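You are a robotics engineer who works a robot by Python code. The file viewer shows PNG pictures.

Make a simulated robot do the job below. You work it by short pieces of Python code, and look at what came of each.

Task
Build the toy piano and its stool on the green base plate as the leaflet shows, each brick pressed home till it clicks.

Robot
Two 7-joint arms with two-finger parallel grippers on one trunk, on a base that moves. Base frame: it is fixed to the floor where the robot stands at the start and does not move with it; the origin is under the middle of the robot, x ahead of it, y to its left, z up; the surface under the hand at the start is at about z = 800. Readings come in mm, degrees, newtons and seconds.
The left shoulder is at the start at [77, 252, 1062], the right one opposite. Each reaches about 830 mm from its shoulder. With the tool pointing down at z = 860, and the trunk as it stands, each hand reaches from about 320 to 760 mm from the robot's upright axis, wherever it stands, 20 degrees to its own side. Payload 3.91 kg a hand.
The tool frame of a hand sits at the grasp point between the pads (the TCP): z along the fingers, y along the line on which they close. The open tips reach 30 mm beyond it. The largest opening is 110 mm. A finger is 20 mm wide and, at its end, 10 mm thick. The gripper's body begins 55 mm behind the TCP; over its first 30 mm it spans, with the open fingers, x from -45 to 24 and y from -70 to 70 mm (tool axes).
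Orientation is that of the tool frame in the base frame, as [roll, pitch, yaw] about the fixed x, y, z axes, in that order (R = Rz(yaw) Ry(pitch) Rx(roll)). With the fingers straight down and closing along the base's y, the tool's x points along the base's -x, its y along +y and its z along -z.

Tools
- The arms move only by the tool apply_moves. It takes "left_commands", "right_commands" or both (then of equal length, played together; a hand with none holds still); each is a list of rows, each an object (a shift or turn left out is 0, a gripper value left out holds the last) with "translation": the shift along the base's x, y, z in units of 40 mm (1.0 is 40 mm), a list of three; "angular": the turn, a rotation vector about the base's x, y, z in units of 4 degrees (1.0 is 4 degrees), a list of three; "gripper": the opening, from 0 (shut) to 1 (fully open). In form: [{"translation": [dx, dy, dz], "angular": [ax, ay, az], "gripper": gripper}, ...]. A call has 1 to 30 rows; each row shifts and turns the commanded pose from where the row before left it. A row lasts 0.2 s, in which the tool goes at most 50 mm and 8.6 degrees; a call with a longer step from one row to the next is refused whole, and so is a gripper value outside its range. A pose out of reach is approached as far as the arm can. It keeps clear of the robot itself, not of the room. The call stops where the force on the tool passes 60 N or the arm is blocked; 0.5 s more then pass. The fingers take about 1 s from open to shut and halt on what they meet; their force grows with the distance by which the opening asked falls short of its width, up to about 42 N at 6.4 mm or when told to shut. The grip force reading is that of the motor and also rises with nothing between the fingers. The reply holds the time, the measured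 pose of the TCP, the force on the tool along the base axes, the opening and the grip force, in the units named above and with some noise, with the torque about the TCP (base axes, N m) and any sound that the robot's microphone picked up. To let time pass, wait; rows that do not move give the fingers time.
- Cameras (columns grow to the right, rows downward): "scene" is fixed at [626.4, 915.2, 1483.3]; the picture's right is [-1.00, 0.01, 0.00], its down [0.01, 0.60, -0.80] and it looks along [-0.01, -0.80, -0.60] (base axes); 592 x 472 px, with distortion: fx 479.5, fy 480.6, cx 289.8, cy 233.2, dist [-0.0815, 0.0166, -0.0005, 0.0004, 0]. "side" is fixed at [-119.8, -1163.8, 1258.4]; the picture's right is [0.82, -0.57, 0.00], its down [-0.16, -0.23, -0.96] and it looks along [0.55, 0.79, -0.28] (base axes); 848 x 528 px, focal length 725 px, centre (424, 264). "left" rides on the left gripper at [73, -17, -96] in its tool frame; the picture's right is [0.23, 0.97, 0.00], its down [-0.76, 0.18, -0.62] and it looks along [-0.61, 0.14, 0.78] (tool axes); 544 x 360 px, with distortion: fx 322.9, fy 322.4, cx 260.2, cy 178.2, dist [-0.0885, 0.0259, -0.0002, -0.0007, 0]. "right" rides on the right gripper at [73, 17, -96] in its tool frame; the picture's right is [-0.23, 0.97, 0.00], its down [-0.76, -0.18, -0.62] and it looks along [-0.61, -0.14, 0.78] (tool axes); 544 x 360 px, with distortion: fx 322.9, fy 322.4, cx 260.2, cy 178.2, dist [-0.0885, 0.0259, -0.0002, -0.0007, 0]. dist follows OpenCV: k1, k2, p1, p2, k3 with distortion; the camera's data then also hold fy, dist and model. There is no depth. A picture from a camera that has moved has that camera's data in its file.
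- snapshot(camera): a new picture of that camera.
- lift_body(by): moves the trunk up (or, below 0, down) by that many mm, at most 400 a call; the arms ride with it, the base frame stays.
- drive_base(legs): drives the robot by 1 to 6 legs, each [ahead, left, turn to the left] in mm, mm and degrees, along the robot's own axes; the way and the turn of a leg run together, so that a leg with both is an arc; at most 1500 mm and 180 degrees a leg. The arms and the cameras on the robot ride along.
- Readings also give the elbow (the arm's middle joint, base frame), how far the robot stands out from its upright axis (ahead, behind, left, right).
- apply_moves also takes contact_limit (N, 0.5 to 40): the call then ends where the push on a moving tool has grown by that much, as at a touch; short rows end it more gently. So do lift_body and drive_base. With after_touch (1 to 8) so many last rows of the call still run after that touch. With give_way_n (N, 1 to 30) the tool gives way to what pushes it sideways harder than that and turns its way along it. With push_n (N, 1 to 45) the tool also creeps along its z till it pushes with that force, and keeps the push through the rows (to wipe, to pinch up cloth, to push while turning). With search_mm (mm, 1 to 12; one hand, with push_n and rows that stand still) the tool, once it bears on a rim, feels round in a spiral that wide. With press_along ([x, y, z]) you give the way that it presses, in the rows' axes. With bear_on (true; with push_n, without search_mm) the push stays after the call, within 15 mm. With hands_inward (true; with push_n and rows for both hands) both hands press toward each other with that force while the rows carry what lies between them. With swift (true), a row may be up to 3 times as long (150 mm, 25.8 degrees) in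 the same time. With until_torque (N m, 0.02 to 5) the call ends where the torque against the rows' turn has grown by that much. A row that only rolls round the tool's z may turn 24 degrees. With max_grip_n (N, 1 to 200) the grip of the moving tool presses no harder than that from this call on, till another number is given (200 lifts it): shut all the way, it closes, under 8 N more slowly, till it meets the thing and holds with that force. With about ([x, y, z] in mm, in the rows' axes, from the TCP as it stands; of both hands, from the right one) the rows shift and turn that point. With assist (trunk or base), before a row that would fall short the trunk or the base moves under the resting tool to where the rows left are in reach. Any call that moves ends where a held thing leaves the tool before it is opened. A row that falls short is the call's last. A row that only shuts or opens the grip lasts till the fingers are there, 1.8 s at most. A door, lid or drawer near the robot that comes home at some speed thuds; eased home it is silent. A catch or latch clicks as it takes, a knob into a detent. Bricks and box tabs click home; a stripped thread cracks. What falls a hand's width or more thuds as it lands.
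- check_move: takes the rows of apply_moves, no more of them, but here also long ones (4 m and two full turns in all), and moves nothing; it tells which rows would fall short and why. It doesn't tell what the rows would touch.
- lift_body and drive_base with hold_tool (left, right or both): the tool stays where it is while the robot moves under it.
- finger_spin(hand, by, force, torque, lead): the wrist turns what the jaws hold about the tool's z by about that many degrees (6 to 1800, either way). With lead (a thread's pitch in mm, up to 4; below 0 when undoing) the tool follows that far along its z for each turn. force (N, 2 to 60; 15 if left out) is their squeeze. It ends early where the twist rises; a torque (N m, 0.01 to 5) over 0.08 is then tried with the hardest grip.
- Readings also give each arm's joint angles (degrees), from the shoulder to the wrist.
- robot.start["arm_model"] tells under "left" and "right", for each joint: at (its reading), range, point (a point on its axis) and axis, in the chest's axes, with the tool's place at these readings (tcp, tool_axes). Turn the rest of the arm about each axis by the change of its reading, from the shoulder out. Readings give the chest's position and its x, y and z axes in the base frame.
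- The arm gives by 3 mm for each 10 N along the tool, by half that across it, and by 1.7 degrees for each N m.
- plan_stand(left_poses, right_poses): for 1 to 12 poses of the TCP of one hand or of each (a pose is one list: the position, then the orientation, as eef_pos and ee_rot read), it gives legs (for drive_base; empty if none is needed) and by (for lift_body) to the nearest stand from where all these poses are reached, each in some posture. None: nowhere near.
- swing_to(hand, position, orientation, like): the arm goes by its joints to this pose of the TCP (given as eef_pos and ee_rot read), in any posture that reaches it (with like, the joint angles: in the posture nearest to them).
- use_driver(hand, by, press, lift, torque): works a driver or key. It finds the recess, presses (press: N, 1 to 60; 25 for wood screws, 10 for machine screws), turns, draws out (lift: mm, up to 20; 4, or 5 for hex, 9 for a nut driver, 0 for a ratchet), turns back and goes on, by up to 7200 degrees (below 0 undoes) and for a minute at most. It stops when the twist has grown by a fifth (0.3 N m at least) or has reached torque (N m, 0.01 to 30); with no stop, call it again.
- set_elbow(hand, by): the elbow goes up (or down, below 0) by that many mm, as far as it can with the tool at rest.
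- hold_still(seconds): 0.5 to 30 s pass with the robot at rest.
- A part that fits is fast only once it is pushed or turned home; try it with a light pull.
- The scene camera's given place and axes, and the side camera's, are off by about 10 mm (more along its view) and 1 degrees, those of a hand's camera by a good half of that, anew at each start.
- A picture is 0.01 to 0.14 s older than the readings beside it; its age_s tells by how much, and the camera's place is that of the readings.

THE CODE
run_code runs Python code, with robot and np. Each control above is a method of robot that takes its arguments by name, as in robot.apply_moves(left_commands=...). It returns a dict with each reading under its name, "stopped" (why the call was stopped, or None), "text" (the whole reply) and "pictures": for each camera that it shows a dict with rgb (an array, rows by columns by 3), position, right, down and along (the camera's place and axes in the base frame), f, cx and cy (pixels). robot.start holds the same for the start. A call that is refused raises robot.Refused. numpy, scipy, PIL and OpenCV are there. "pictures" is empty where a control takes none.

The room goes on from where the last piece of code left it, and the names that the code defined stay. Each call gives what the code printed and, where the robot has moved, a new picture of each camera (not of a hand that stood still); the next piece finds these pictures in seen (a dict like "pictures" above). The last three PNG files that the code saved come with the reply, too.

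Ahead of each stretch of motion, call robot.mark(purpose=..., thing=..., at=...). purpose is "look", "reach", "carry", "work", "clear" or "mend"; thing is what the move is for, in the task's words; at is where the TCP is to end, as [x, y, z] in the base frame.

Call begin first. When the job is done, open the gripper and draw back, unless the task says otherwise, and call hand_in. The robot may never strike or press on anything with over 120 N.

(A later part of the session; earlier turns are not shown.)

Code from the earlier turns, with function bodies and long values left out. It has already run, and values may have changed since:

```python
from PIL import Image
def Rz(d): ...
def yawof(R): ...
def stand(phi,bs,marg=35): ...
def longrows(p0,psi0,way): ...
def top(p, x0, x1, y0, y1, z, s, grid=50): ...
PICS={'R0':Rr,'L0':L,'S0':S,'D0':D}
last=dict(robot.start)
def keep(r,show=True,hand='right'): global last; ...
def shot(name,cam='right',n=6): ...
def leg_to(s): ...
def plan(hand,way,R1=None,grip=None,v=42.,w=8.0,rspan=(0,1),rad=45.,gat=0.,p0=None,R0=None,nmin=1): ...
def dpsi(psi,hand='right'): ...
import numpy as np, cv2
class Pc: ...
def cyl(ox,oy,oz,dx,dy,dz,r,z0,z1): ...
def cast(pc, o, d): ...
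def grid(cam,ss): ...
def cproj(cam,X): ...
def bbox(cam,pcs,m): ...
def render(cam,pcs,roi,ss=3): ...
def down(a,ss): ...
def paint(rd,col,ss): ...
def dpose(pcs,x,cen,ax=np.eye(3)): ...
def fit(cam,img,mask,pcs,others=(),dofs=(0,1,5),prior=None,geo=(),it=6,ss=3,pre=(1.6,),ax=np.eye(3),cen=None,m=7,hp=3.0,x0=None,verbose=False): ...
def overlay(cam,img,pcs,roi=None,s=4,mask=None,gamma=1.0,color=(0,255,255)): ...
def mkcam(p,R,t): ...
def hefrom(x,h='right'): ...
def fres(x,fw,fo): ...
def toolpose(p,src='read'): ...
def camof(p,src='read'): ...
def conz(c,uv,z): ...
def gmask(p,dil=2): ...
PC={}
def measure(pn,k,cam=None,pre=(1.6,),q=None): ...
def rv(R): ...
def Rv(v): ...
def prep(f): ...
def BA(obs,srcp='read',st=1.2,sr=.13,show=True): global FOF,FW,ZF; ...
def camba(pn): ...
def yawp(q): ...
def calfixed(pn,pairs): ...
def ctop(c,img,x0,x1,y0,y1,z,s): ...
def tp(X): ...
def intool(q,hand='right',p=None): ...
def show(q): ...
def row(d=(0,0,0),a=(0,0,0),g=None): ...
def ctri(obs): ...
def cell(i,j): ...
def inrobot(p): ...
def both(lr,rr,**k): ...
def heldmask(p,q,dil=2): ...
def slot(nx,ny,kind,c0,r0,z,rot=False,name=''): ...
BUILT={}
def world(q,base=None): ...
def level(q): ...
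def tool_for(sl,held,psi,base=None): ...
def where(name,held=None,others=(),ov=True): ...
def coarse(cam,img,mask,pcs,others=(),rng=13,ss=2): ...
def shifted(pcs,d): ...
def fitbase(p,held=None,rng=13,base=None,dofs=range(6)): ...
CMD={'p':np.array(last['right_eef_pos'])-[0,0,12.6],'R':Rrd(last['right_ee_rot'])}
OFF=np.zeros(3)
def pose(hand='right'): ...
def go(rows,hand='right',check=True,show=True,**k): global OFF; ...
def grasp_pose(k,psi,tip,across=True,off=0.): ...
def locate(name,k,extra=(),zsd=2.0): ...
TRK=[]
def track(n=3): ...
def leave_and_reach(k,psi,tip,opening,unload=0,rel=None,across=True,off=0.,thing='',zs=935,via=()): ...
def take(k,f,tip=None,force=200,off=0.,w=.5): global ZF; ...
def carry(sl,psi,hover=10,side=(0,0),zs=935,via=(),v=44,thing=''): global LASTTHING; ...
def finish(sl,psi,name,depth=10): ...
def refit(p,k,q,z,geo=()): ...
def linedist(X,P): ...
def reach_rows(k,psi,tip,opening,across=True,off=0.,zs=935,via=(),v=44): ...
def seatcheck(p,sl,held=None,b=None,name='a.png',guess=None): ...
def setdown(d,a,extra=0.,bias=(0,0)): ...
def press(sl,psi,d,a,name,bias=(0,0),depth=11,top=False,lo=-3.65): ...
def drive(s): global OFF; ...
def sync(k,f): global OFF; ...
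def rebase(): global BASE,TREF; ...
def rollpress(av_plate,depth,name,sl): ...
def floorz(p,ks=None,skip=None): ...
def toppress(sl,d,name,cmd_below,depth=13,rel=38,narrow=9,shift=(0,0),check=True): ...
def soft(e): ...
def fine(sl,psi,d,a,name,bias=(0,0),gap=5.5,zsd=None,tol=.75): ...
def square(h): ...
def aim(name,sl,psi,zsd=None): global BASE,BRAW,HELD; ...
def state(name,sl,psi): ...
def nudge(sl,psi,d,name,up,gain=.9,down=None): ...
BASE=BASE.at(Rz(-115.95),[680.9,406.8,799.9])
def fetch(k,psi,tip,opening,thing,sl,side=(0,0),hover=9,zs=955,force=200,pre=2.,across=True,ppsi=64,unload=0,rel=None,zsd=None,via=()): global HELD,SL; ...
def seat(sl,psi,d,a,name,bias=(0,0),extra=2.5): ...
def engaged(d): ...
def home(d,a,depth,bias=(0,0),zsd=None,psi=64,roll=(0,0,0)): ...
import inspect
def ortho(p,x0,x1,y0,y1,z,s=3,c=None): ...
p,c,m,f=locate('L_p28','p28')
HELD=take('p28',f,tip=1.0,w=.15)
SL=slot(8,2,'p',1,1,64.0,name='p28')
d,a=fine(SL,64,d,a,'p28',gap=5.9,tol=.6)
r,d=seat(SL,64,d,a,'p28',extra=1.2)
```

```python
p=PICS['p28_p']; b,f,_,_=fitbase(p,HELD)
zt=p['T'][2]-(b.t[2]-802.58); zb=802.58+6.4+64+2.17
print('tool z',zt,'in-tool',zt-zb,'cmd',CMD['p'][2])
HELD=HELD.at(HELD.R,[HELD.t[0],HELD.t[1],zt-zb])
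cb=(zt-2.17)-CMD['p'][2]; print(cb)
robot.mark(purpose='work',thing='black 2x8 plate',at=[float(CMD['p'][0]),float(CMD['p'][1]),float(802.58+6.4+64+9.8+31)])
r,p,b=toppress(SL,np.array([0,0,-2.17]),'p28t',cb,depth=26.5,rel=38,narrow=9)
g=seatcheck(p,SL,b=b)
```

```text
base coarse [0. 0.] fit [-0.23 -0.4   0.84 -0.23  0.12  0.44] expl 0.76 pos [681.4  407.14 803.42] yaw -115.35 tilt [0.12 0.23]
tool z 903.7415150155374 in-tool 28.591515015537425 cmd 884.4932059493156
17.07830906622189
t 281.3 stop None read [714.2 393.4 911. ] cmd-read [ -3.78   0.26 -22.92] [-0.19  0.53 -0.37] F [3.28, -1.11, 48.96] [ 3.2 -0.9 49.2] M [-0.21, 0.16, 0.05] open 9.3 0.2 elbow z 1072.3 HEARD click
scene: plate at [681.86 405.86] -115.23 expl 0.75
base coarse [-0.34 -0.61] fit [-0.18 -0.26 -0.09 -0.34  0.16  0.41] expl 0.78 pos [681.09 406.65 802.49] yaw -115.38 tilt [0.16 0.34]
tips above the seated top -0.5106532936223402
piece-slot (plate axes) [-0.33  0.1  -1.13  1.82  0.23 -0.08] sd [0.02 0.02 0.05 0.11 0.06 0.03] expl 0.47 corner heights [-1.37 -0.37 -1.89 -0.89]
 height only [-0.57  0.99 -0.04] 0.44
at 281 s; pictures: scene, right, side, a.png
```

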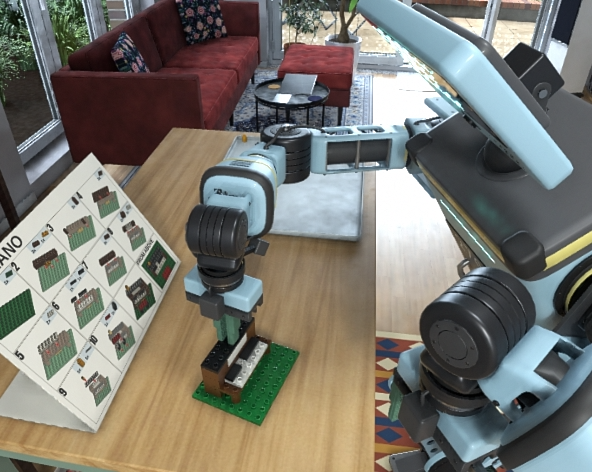

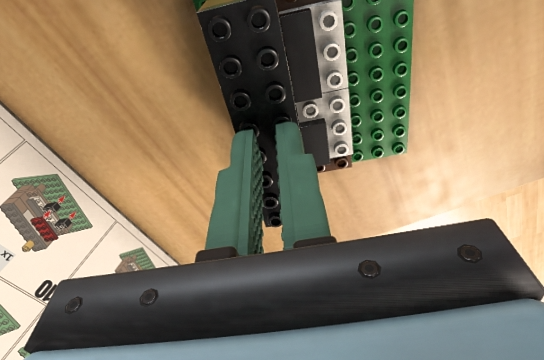

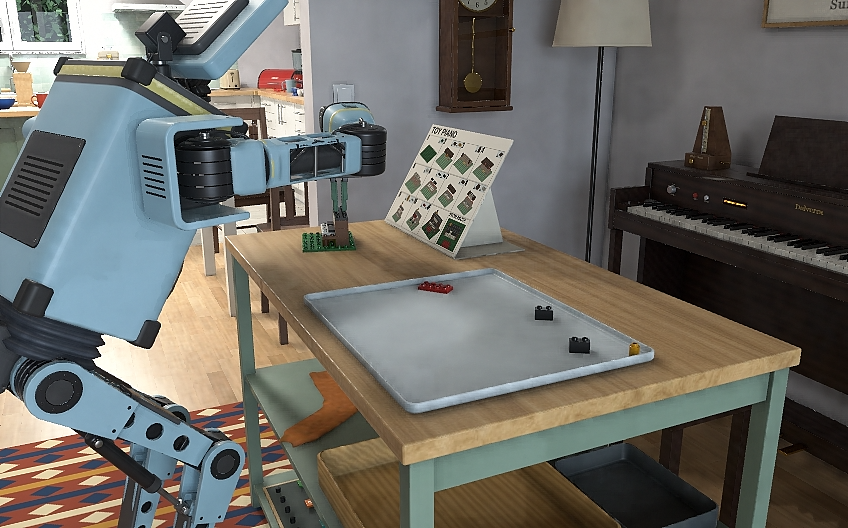

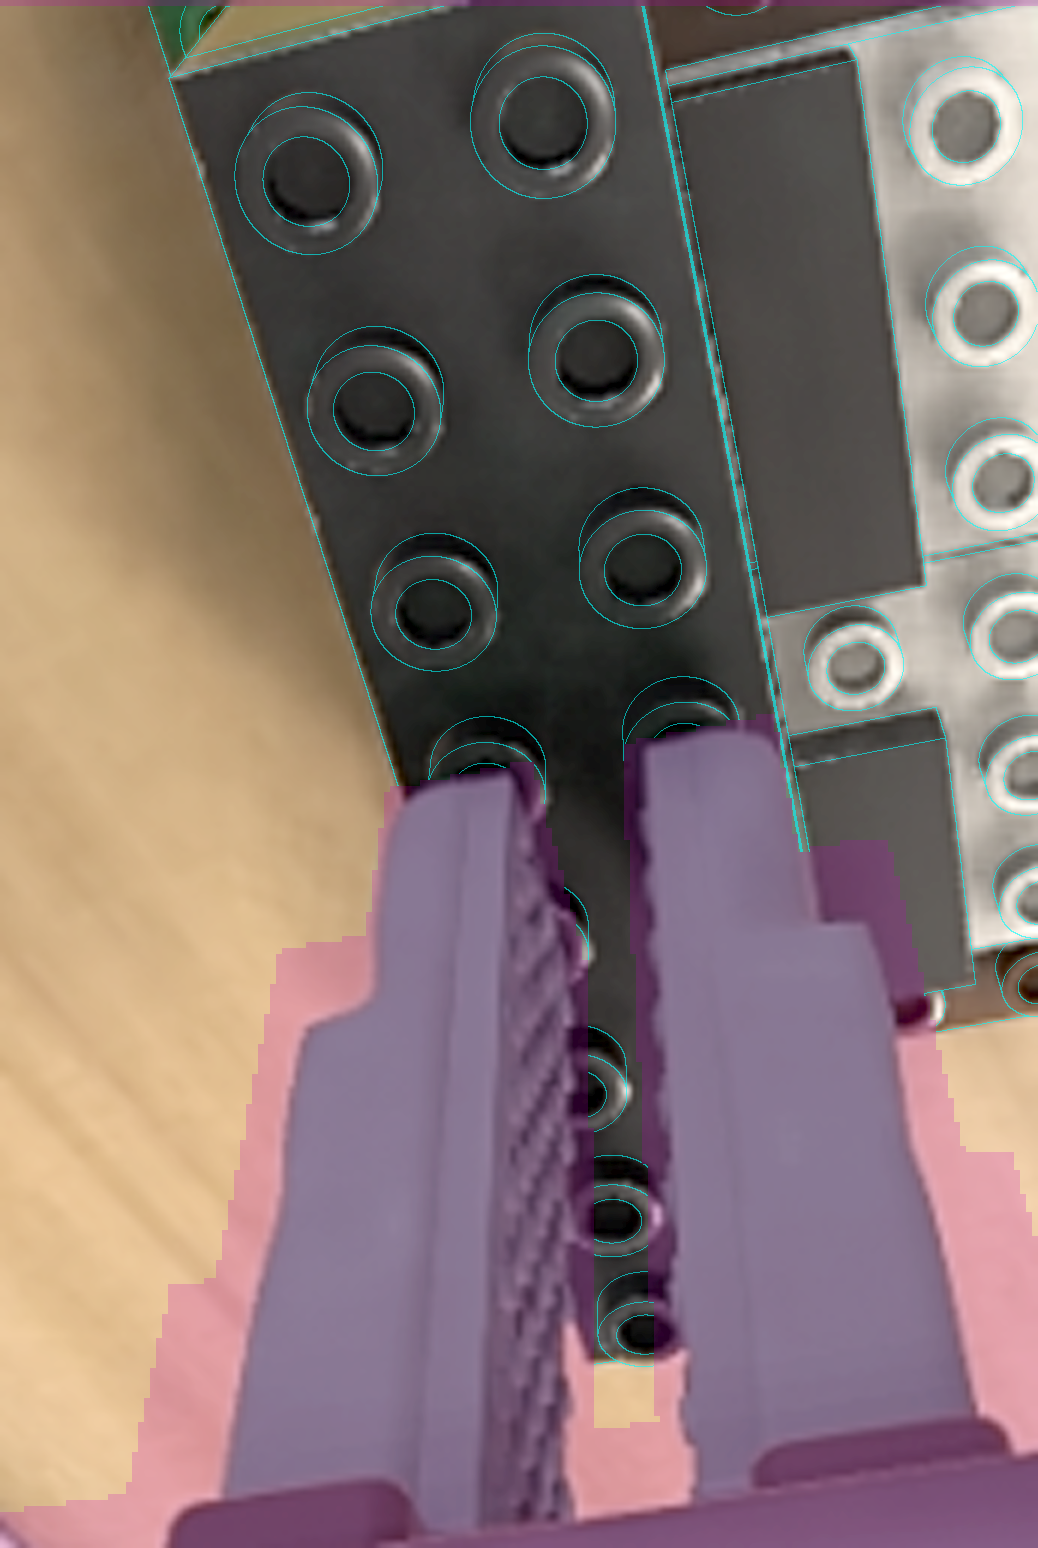

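```python
BUILT['p28']=SL; TREF=(TRK[-1].t[:2].copy(),yawp(TRK[-1]))
print(last['text'][-1200:])
print({k:(np.round(v.t,1),round(yawp(v),1)) for k,v in PC.items()})
slC=slot(1,1,'r',2,1,70.4,name='candle'); slA=slot(2,1,'b',3,6,0,rot=True,name='k12A'); slB=slot(2,1,'b',6,6,0,rot=True,name='k12B'); slR=slot(4,2,'p',3,6,19.2,name='red')
for s in (slC,slA,slB,slR): print(s.name,world(s).t)
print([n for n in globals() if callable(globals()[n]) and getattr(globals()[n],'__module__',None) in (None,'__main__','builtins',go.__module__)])
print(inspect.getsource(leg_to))
```

```text
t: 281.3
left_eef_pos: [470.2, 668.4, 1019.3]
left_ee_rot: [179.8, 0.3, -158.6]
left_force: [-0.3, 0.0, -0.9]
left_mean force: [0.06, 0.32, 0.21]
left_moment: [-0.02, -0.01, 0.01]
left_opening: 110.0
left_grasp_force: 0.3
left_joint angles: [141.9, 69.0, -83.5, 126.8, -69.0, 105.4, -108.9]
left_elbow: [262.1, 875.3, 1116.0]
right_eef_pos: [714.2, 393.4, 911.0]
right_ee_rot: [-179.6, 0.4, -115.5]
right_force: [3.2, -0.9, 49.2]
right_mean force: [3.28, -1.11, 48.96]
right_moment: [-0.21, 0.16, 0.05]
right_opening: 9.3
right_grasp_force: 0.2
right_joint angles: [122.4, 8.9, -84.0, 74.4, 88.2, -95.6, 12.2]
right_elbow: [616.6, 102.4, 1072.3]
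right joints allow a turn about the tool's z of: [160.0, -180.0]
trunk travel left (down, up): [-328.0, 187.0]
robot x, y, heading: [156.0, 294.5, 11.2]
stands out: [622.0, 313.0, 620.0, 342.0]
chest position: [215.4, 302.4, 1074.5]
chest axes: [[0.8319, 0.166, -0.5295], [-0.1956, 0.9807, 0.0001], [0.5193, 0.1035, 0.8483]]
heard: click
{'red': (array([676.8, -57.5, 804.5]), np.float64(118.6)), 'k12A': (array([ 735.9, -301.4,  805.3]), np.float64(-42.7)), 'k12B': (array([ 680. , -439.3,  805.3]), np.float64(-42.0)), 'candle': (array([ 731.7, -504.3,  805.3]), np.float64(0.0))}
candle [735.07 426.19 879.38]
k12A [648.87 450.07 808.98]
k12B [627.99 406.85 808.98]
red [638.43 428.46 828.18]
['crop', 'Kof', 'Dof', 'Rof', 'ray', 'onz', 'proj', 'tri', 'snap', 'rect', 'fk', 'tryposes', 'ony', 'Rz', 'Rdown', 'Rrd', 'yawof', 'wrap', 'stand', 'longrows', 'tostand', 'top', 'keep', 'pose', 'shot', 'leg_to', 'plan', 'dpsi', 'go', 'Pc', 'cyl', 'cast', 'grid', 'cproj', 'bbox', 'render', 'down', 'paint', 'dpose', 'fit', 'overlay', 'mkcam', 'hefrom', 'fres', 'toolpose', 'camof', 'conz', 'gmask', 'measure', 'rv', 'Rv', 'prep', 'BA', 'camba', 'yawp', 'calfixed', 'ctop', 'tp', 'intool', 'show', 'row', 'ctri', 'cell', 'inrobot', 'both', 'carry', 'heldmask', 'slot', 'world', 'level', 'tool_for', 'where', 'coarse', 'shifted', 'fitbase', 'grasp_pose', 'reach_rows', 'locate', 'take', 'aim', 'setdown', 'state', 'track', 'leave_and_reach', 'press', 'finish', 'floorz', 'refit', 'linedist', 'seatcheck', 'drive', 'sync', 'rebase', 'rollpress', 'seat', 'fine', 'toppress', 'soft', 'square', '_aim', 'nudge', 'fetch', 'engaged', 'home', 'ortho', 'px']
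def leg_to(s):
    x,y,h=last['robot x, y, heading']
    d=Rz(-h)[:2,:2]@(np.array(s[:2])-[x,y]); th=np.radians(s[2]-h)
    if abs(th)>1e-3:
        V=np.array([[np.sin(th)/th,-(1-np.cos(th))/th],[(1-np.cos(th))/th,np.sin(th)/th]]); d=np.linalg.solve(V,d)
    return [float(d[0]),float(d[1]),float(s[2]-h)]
at 281 s; pictures: none, as the robot has not moved
```

```python
print(robot.start['stands out'])
def virt(s,way):
    x,y,h=last['robot x, y, heading']; Q=Rz(h-s[2])
    return [(Q@(np.array(p,float)-[s[0],s[1],0])+[x,y,0],psi+h-s[2]) for p,psi in way]
def testway(s,way):
    T,R=pose(); w=virt(s,way)
    rows=longrows(T,yawof(R),[(T+[0,0,90],yawof(R))]+w)
    return robot.check_move(right_commands=rows)['text']
for phi in (35,45,55):
    for bs in (-70,-40,-10):
        s=stand(phi,bs,45); sh=s[:2]+Rz(s[2])[:2,:2]@[76,-252]
        print(phi,bs,s.round(0),'sh',sh.round(0),[int(np.linalg.norm(np.array(P)-sh)) for P in ((732,-504),(735,426),(649,450),(677,-57))])
        print('   candle:',testway(s,[((740,0,985),40),((732,-504,915),0),((732,-504,848),0)])[:150])
        print('   slot  :',testway(s,[((740,0,985),40),((735,426,990),64),((735,426,915),64)])[:150])
```

```text
[457.0, 311.0, 493.0, 516.0]
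35 -70 [111. 141.  26.] sh [290. -52.] [632, 653, 617, 387]
   candle: every row is in reach
   slot  : right hand would fall short: row 3, 4 (row 3: the arm is stretched; short by 31.0 mm and 2.0 degrees; no clear posture reaches the last pose from here
35 -40 [115. 171.  26.] sh [294. -22.] [650, 628, 590, 384]
   candle: right hand would fall short: row 3, 4 (row 3: the arm is stretched; short by 10.0 mm and 1.0 degrees; no clear posture reaches the last pose from here
   slot  : every row is in reach
35 -10 [120. 200.  26.] sh [299.   7.] [670, 604, 564, 383]
   candle: right hand would fall short: row 3, 4 (row 3: the arm is stretched; short by 37.0 mm and 3.0 degrees; no clear posture reaches the last pose from here
   slot  : every row is in reach
45 -70 [ 99. 104.  36.] sh [309. -55.] [617, 642, 608, 368]
   candle: every row is in reach
   slot  : right hand would fall short: row 3, 4 (row 3: the arm is stretched; short by 14.0 mm and 1.0 degrees; another posture of the arm reaches the last pose
45 -40 [103. 134.  36.] sh [313. -25.] [636, 617, 581, 365]
   candle: every row is in reach
   slot  : every row is in reach
45 -10 [108. 163.  36.] sh [318.   4.] [655, 593, 555, 364]
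   candle: right hand would fall short: row 3, 4 (row 3: the arm is stretched; short by 17.0 mm and 1.0 degrees; no clear posture reaches the last pose from here
   slot  : every row is in reach
55 -70 [95. 62. 46.] sh [329. -58.] [601, 631, 600, 348]
   candle: every row is in reach
   slot  : every row is in reach
55 -40 [99. 92. 46.] sh [333. -28.] [620, 606, 573, 344]
   candle: every row is in reach
   slot  : every row is in reach
55 -10 [104. 121.  46.] sh [338.   1.] [640, 581, 545, 343]
   candle: every row is in reach
   slot  : every row is in reach
at 281 s; pictures: scene, side
```

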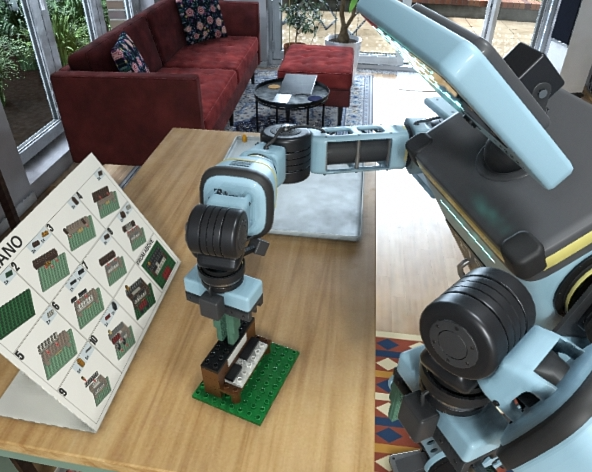

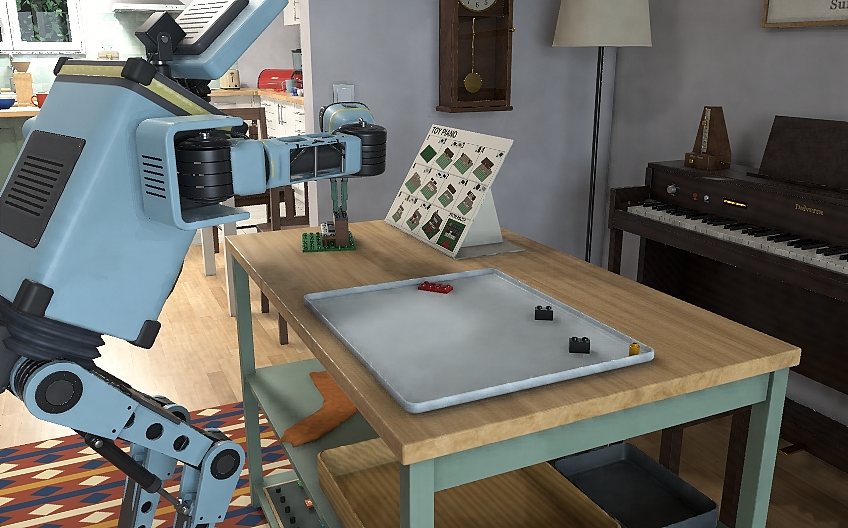

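```python
s1=stand(20,-170,45); print(s1)
cand=np.r_[PC['candle'].t[:2],900.]
(P0,ps0),=virt(s1,[(cand,81)]); print(P0,ps0)
T,R=pose()
rows=plan('right',[np.r_[T[:2],985],np.r_[P0[:2],945],P0],ps0-yawof(R),grip=32,gat=.14,rspan=(.12,.86),v=44,rad=38)
print(len(rows),robot.check_move(right_commands=rows)['text'][:200])
print(testway(s1,[((740,0,985),64),((732,-504,915),81),((732,-504,845),81)])[:150])
robot.mark(purpose='reach',thing='gold round brick (candle)',at=[float(cand[0]),float(cand[1]),849.])
go(rows)
drive(s1)
p=shot('C0'); c=camof(p)
im,px=ortho(p,660,800,-570,-420,815.5,s=6); Image.fromarray(im).save('b.png')
```

```text
[126.87  85.64  11.1 ]
[ 761.83 -294.34  900.  ] 81.10000000000001
21 every row is in reach
every row is in reach
t 285.9 stop None read [ 763.  -294.6  896. ] cmd-read [-1.17  0.26  4.  ] [ 0.2  -0.03 -0.3 ] F  [0.  0.7 0.3] M [0.03, 0.0, 0.01] open 32.2 0.1 elbow z 1062.1  
t 288.6 base [130.0, 81.6, 11.2] stop None cmd-read [ 1.23 -7.04  3.7 ] F [1.1, 0.0, -0.7]
at 289 s; pictures: scene, right, left, side, b.png
```

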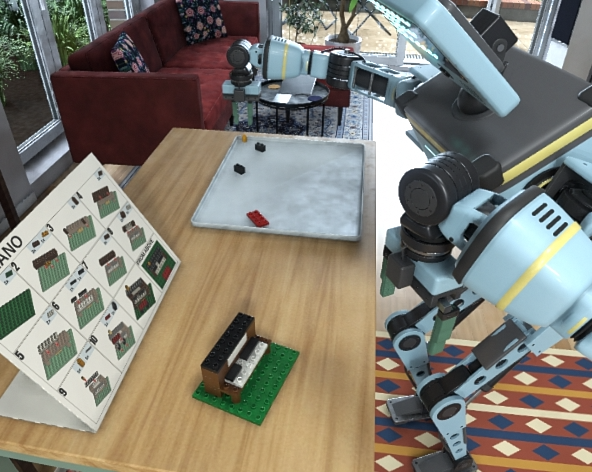

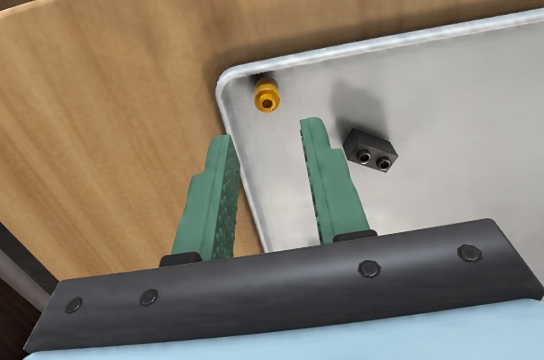

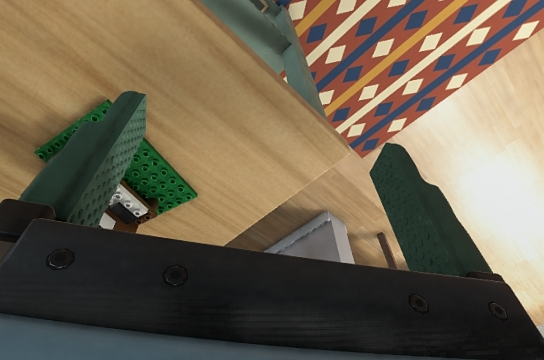

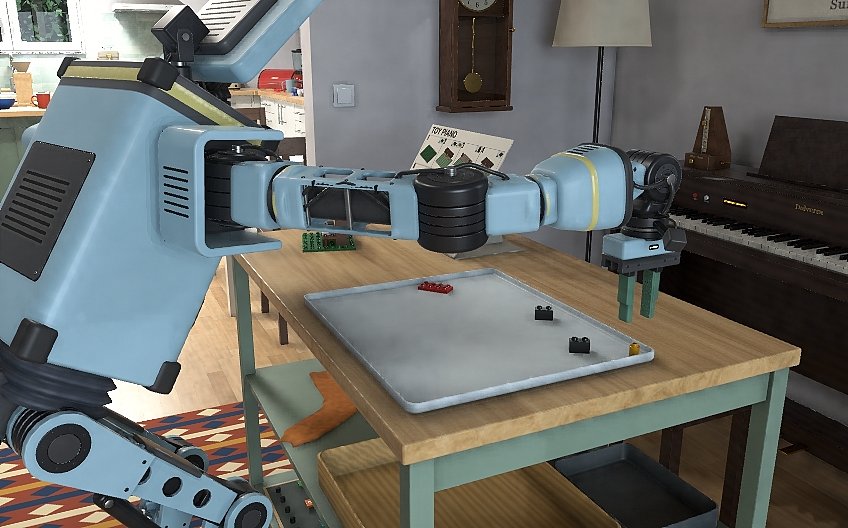

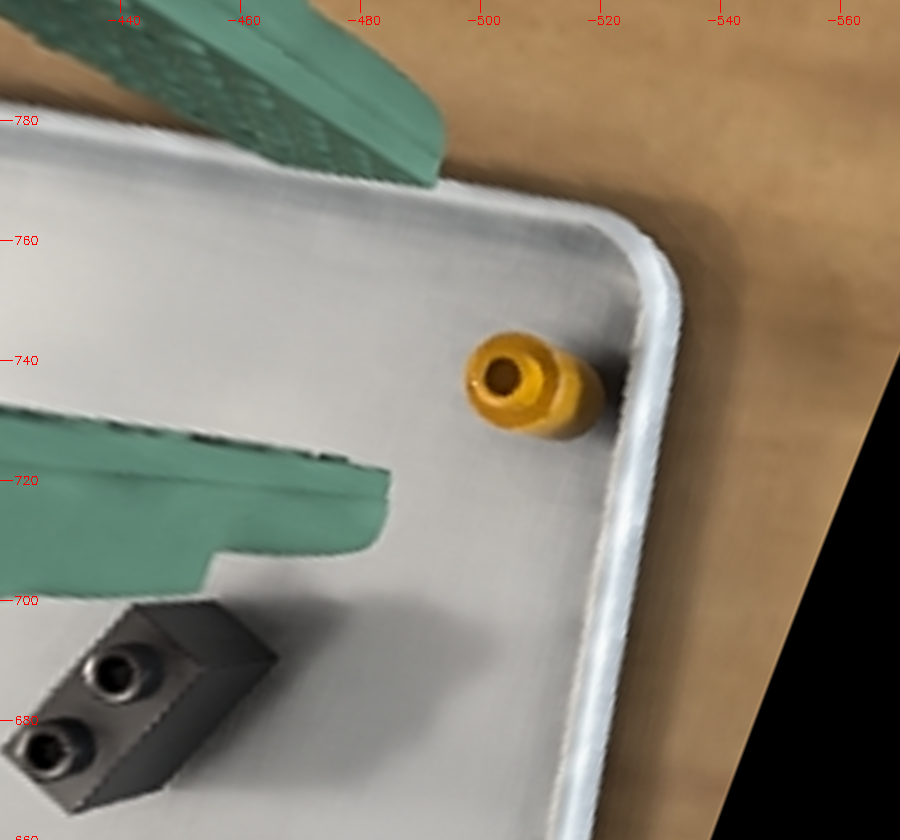

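```python
p,c,m,f=locate('C1','k12B',zsd=2)
p,c,m,f2=locate('C2','candle',zsd=2)
print(f['pcs'][0].t,f2['pcs'][0].t,CMD['p'],last['right_eef_pos'])
zfl=803.0+OFF[2]; print('floor by reading',zfl)
fk=refit(p,'k12B',f['pcs'][0],zfl); fc=refit(p,'candle',f2['pcs'][0],zfl)
print(fk['pcs'][0].t-PC['k12B'].t, fc['pcs'][0].t-PC['candle'].t)
Image.fromarray(overlay(c,p['rgb'],[fk['pcs'][0],fc['pcs'][0]],[220,50,420,190],6,m)).save('b.png')
```

```text
k12B coarse [ 2.64 -4.51] fit [ 1.03 -3.11  3.75  0.    0.   -0.33] [0.05 0.17 0.2  0.21] expl 0.57 | in tool pos [-51.53  61.02  90.96] yaw -56.59 tilt [-0.  0.]
candle coarse [ 3.29 -4.75] fit [ 0.36 -0.06 -0.69  0.    0.    0.  ] [0.06 0.13 0.28] expl 0.66 | in tool pos [ 1.9   0.31 95.35] yaw -98.90 tilt [-0.  0.]
[ 683.62 -446.89  809.04] [ 735.33 -509.07  804.65] [ 735.93 -507.24  900.  ] [734.7, -500.2, 896.3]
floor by reading 806.7
refit k12B pos [-53.36  61.71  93.3 ] yaw -56.96 tilt [-0.  0.] 0.59
refit candle pos [ 2.85  0.51 93.3 ] yaw -98.90 tilt [-0.  0.] 0.62
[ 3.27 -5.69  1.41] [ 3.32 -5.72  1.36]
at 289 s; pictures: b.png
```

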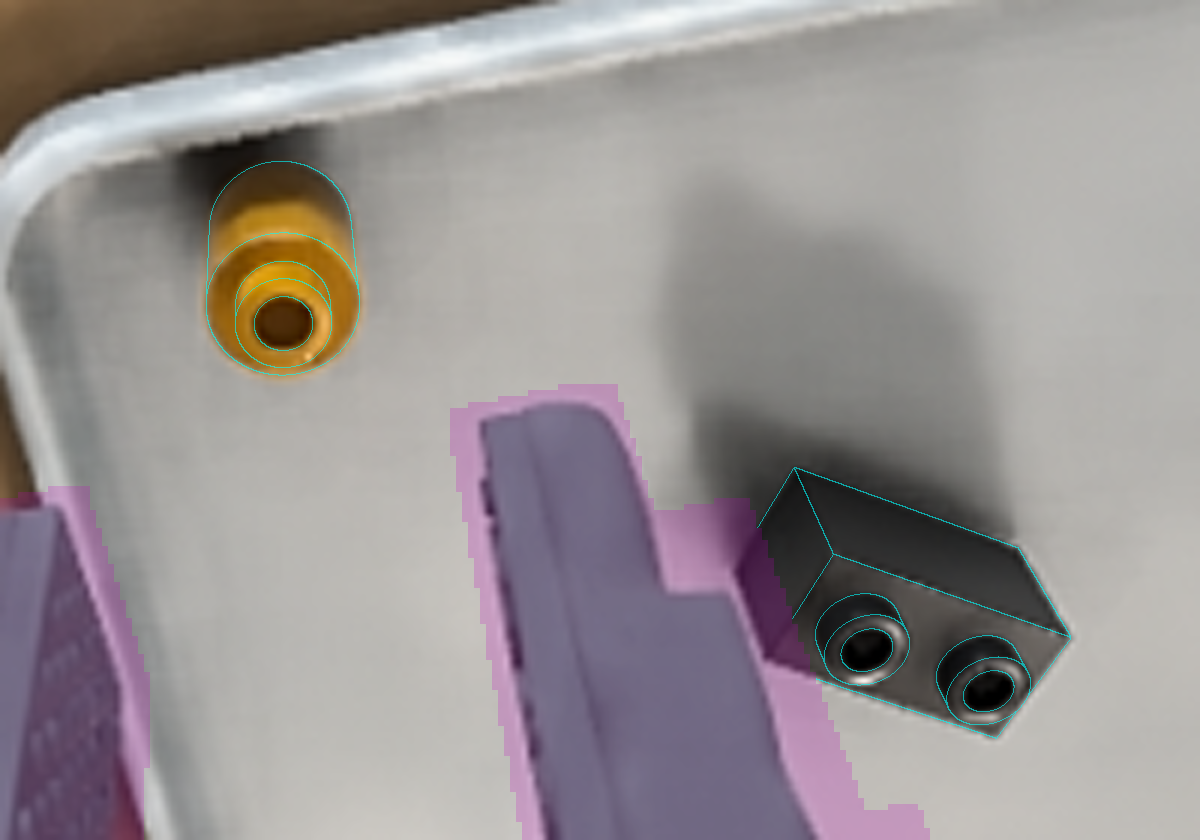

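```python
e=np.array([-3.3,5.7,0]); CMD['p']=CMD['p']+e; OFF=OFF+e
ZF=806.7
for k in PC: PC[k]=PC[k].at(PC[k].R,np.r_[PC[k].t[:2],ZF])
T,R=pose(); Tg=np.r_[PC['candle'].t[:2],ZF+31+13.2]
rows=plan('right',[Tg],0.,v=20,grip=29)
go(rows)
p,c,m,f=locate('L_candle','candle')
zfl=803.0+OFF[2]; print(zfl)
f=refit(p,'candle',f['pcs'][0],zfl)
Image.fromarray(overlay(c,p['rgb'],f['pcs'],[170,50,380,220],5,m)).save('b.png')
```

```text
t 289.7 stop None read [ 734.2 -505.2  848.3] cmd-read [-2.53  0.94  2.6 ] [ 0.11  0.08 -0.2 ] F  [-0.7  0.7  0.4] M [0.04, -0.04, -0.01] open 29.4 0.0 elbow z 1046.3  
candle coarse [ 0.24 -0.68] fit [ 0.11  0.07 -0.06  0.    0.    0.  ] [0.04 0.08 0.12] expl 0.57 | in tool pos [ 0.55 -0.44 44.26] yaw -98.90 tilt [-0.  0.]
805.6000000000001
refit candle pos [-0.15 -0.55 45.3 ] yaw -98.90 tilt [-0.  0.] 0.59
at 290 s; pictures: scene, right, side, b.png
```

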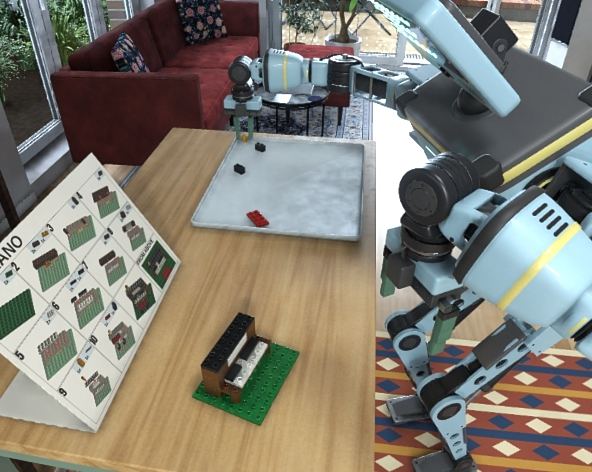

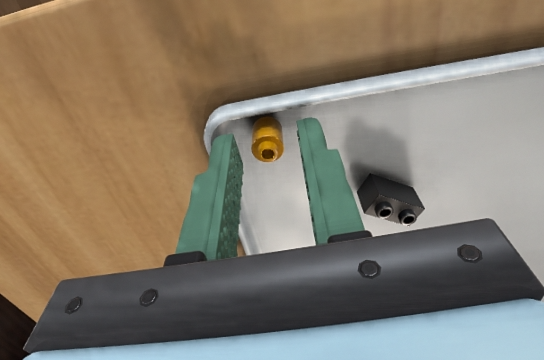

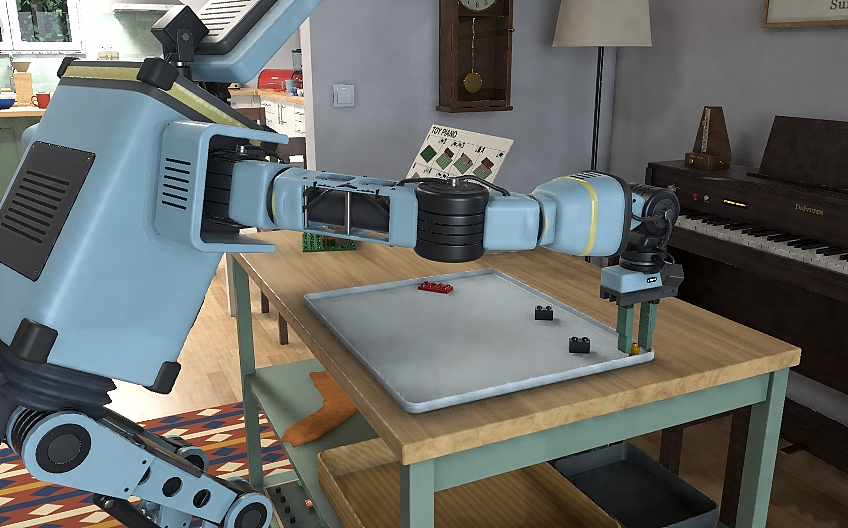

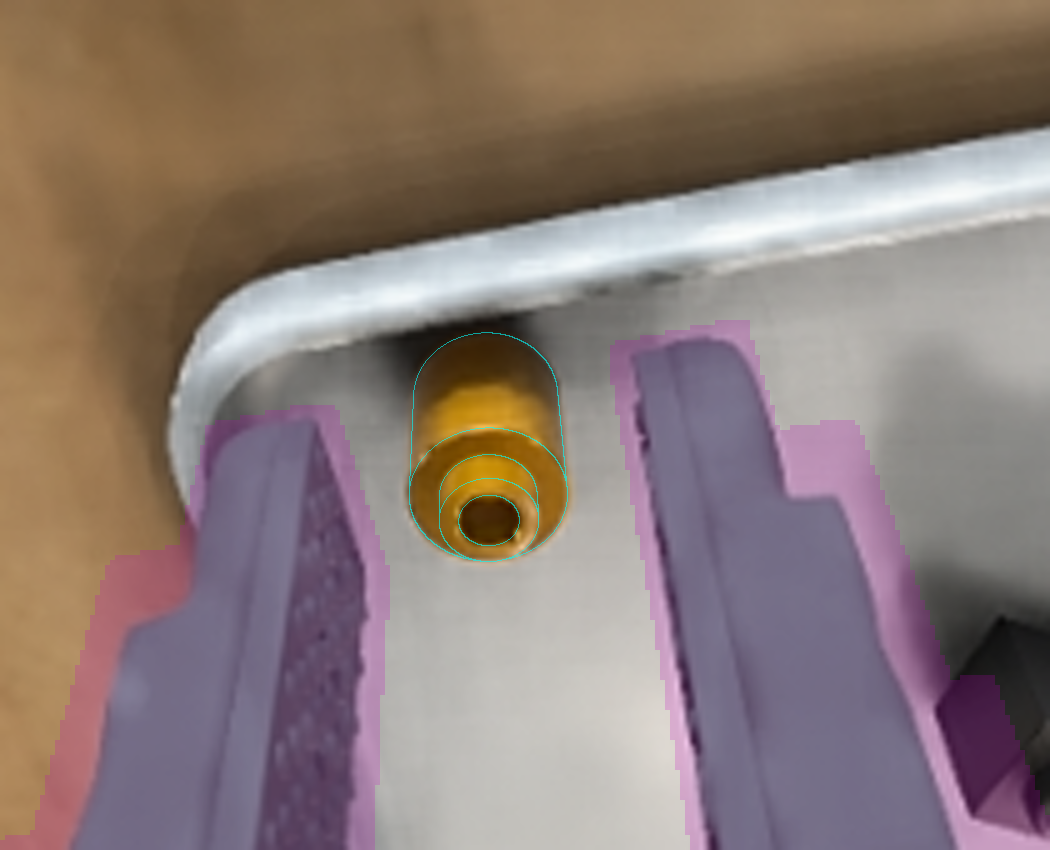

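```python
refs=floorz(p,ks=['k12B'])
f=refit(p,'candle',f['pcs'][0],806.3)
HELD=take('candle',f,tip=11.2,force=28,w=0); SL=slC
p=PICS['H_candle']; c=camof(p)
Image.fromarray(overlay(c,p['rgb'],[HELD.moved(p['R'],p['T'])],[190,70,360,210],6,gmask(p,1))).save('b.png')
s2=stand(20,15,45); print(s2)
Ts,Rs=tool_for(SL,HELD,64); print(Ts)
print(testway(s2,[((740,0,985),64),(Ts+[0,0,60],64),(Ts+[0,0,-10],64)])[:150])
print(testway(s2,[((740,0,985),30),((680,-439,915),-42),((680,-439,845),-42)])[:150])
print(testway(s2,[((740,0,985),30),((649,450,985),-26),((649,450,835),-26)])[:150])
```

```text
ref k12B [ 0.44 -1.39  0.69] sd z 0.16 expl 0.62 n 1731
refit candle pos [ 0.31 -0.47 44.6 ] yaw -98.90 tilt [-0.  0.] 0.58
t 290.9 stop None read [ 735.  -503.9  846.4] cmd-read [-2.91 -0.73  2.1 ] [ 0.21  0.07 -0.2 ] F  [ 0.3 -0.6  0.5] M [0.04, 0.02, 0.02] open 14.8 27.4 elbow z 1045.2  
held pos [ 0.98  0.22 42.2 ] yaw -98.90 tilt [-0.  0.] 0.53 z free [-1.01 -0.19  1.63] 0.23
[155.36 268.42  11.1 ]
[735.69 426.98 921.58]
every row is in reach
every row is in reach
every row is in reach
at 291 s; pictures: scene, right, side, b.png
```

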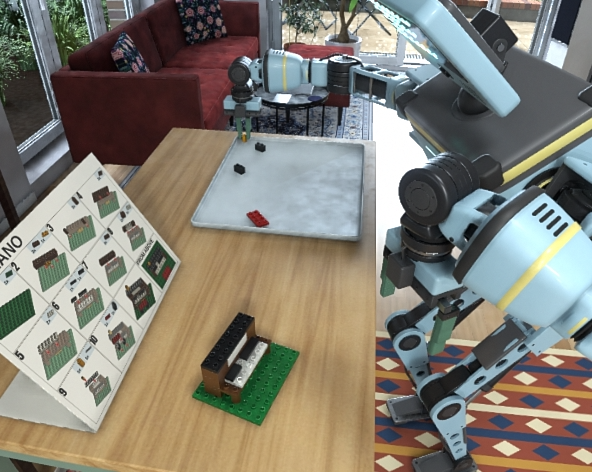

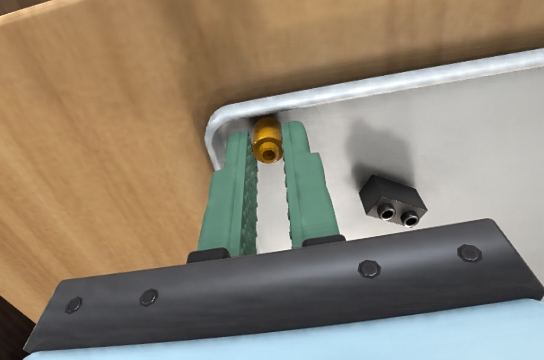

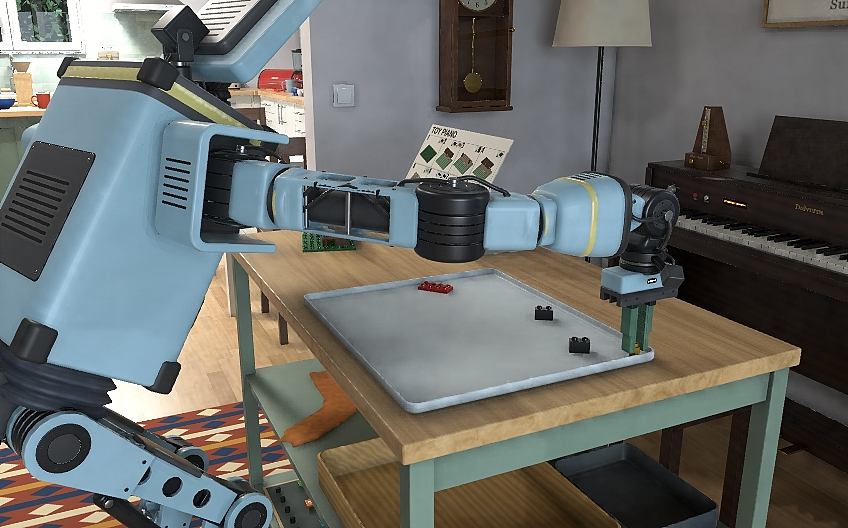

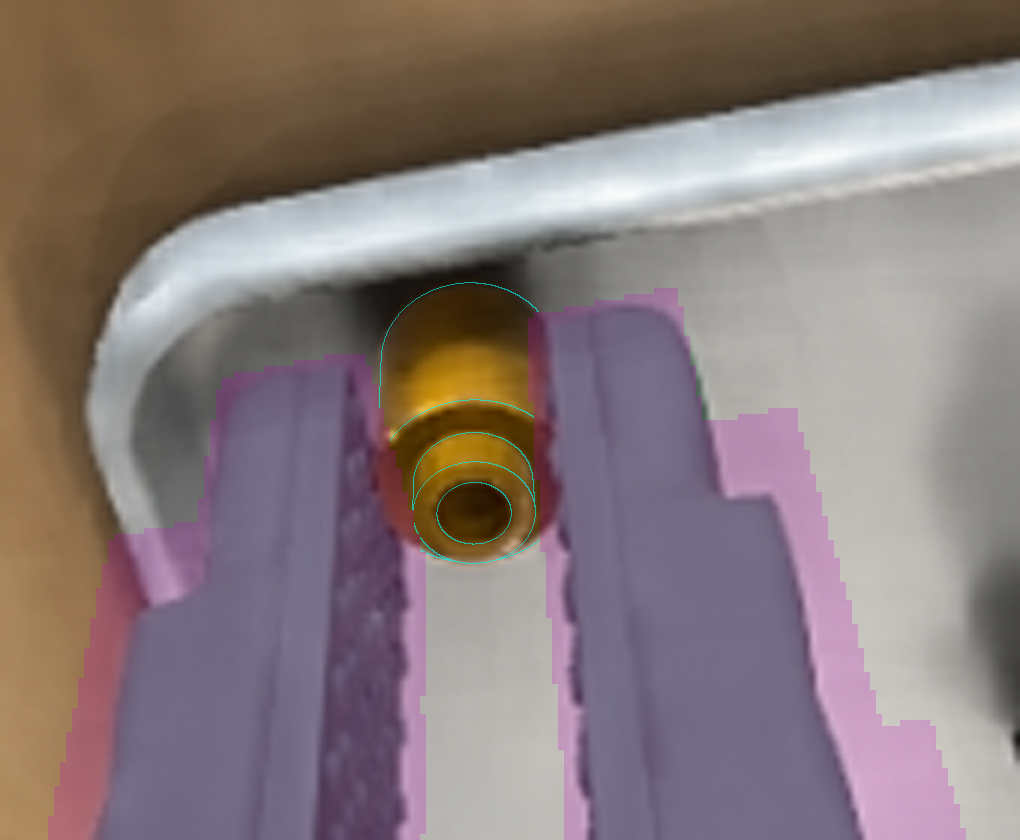

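```python
HELD=HELD.at(HELD.R,[0.3,0.08,43.3])
Ts,Rs=tool_for(SL,HELD,64)
(P0,ps0),=virt(s2,[(Ts+[0,0,35],64)]); T,R=pose()
rows=plan('right',[np.r_[T[:2],935],P0],ps0-yawof(R),rspan=(.1,.86),v=44,rad=38)
robot.mark(purpose='carry',thing='gold round brick (candle)',at=[float(x) for x in Ts]); LASTTHING='gold round brick (candle)'
go(rows); drive(s2); track(); rebase()
p=shot('C3'); b,f,c,m=fitbase(p,HELD,rng=13)
print(b.t-BASE.t,yawp(b)-yawp(BASE))
Image.fromarray(overlay(c,p['rgb'],f['pcs'],[100,0,480,250],3,m,gamma=.8)).save('a.png')
```

```text
t 295.7 stop None read [713.1 240.1 955.3] cmd-read [-3.56  0.32  2.38] [ 0.   0.  -0.2] F  [ 0.5  0.4 -0.9] M [-0.02, -0.03, 0.04] open 14.8 27.2 elbow z 1090.6  
t 298.0 base [158.7, 273.1, 11.3] stop None cmd-read [2.96 9.33 2.08] F [0.6, 0.4, 0.2] 
scene: plate at [681.71 405.91] -115.12 expl 0.82
BASE pos [681.5  407.63 802.58] yaw -115.68 tilt [ 0. -0.]
base coarse [5.02 8.88] fit [-0.69 -0.9   0.3  -0.12  0.16  0.19] expl 0.65 pos [685.81 415.59 802.88] yaw -115.49 tilt [0.16 0.12]
[4.31 7.96 0.3 ] 0.1923202203936114
at 298 s; pictures: scene, right, left, side, a.png
```

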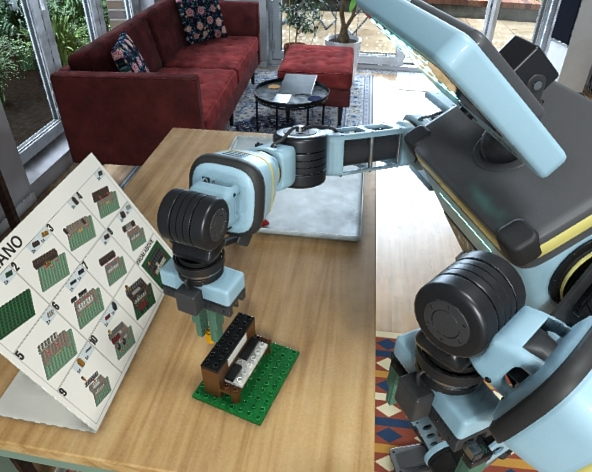

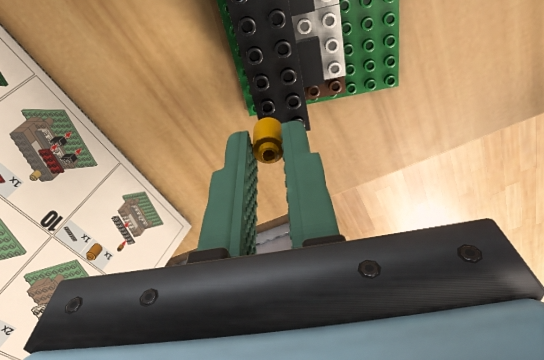

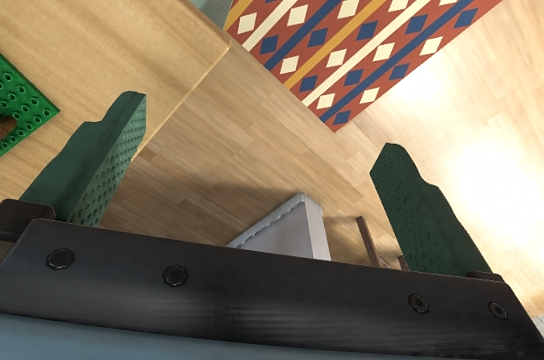

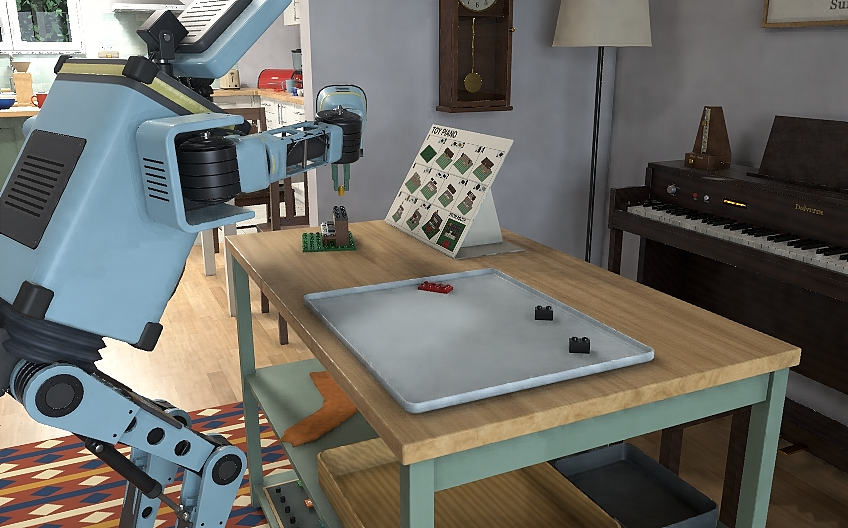

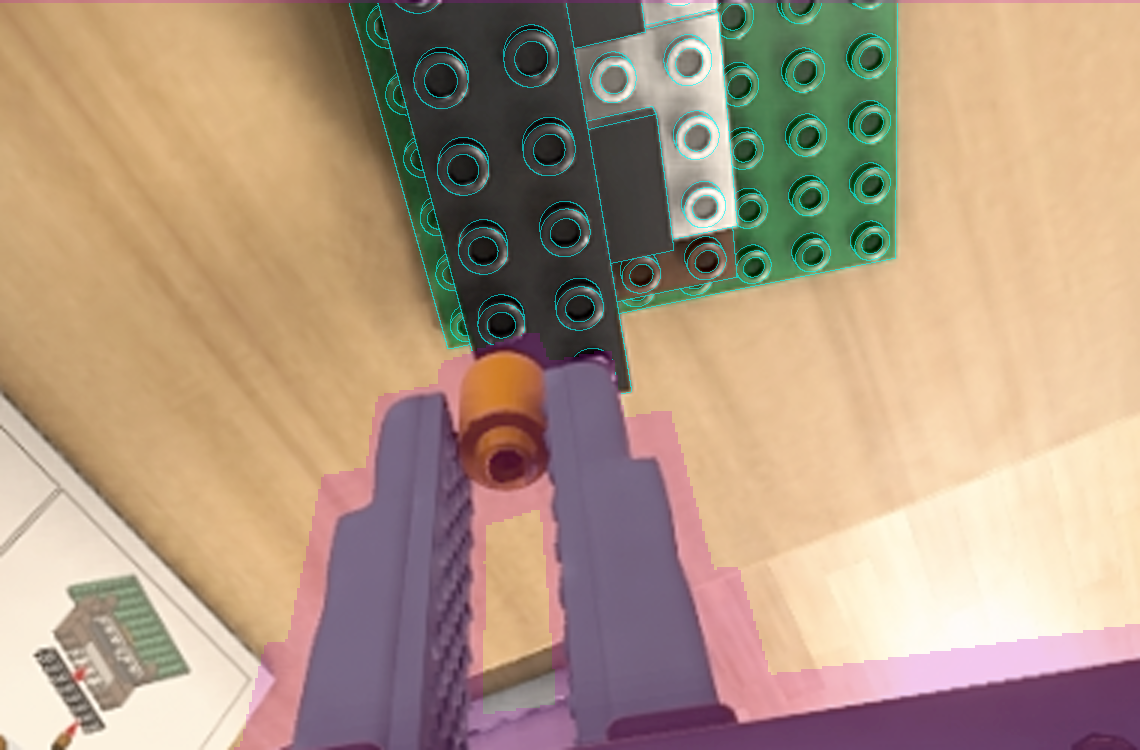

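```python
e=np.r_[(BASE.t-b.t)[:2],0]; CMD['p']=CMD['p']+e; OFF=OFF+e; BASE=level(b.at(b.R,b.t+e))
Ts,Rs=tool_for(SL,HELD,64); print(Ts-CMD['p'])
go(plan('right',[Ts+[0,0,7]],0.,v=12))
d,a=aim('A_candle',SL,64,zsd=0)
im=np.clip(PICS['C3']['rgb'],0,255).astype(np.uint8)[60:360,0:200]
Image.fromarray(im).resize((800,1200),Image.LANCZOS).rotate(-135,expand=True,resample=Image.BICUBIC).save('c.png')
```

```text
[  1.3    1.61 -34.7 ]
t 299.1 stop None read [738.8 427.8 926.7] cmd-read [-3.75 -1.02  3.28] [ 0.27  0.09 -0.  ] F  [ 0.2 -0.1  0.6] M [-0.01, -0.01, 0.02] open 14.8 26.6 elbow z 1076.3  
base coarse [-0.92 -0.15] fit [ 0.12 -0.67  0.25 -0.07  0.2  -0.01] expl 0.66 pos [680.69 406.82 803.13] yaw -115.49 tilt [0.2  0.06]
held now [ 0.09 -0.07  0.    0.    0.    0.  ] [0.02 0.03] 0.83
to seat [-0.58 -0.7  -6.96] plate axes [ 0.86 -0.21 -6.96] [ 0. -0.  0.]
at 299 s; pictures: scene, right, side, a.png, c.png
```

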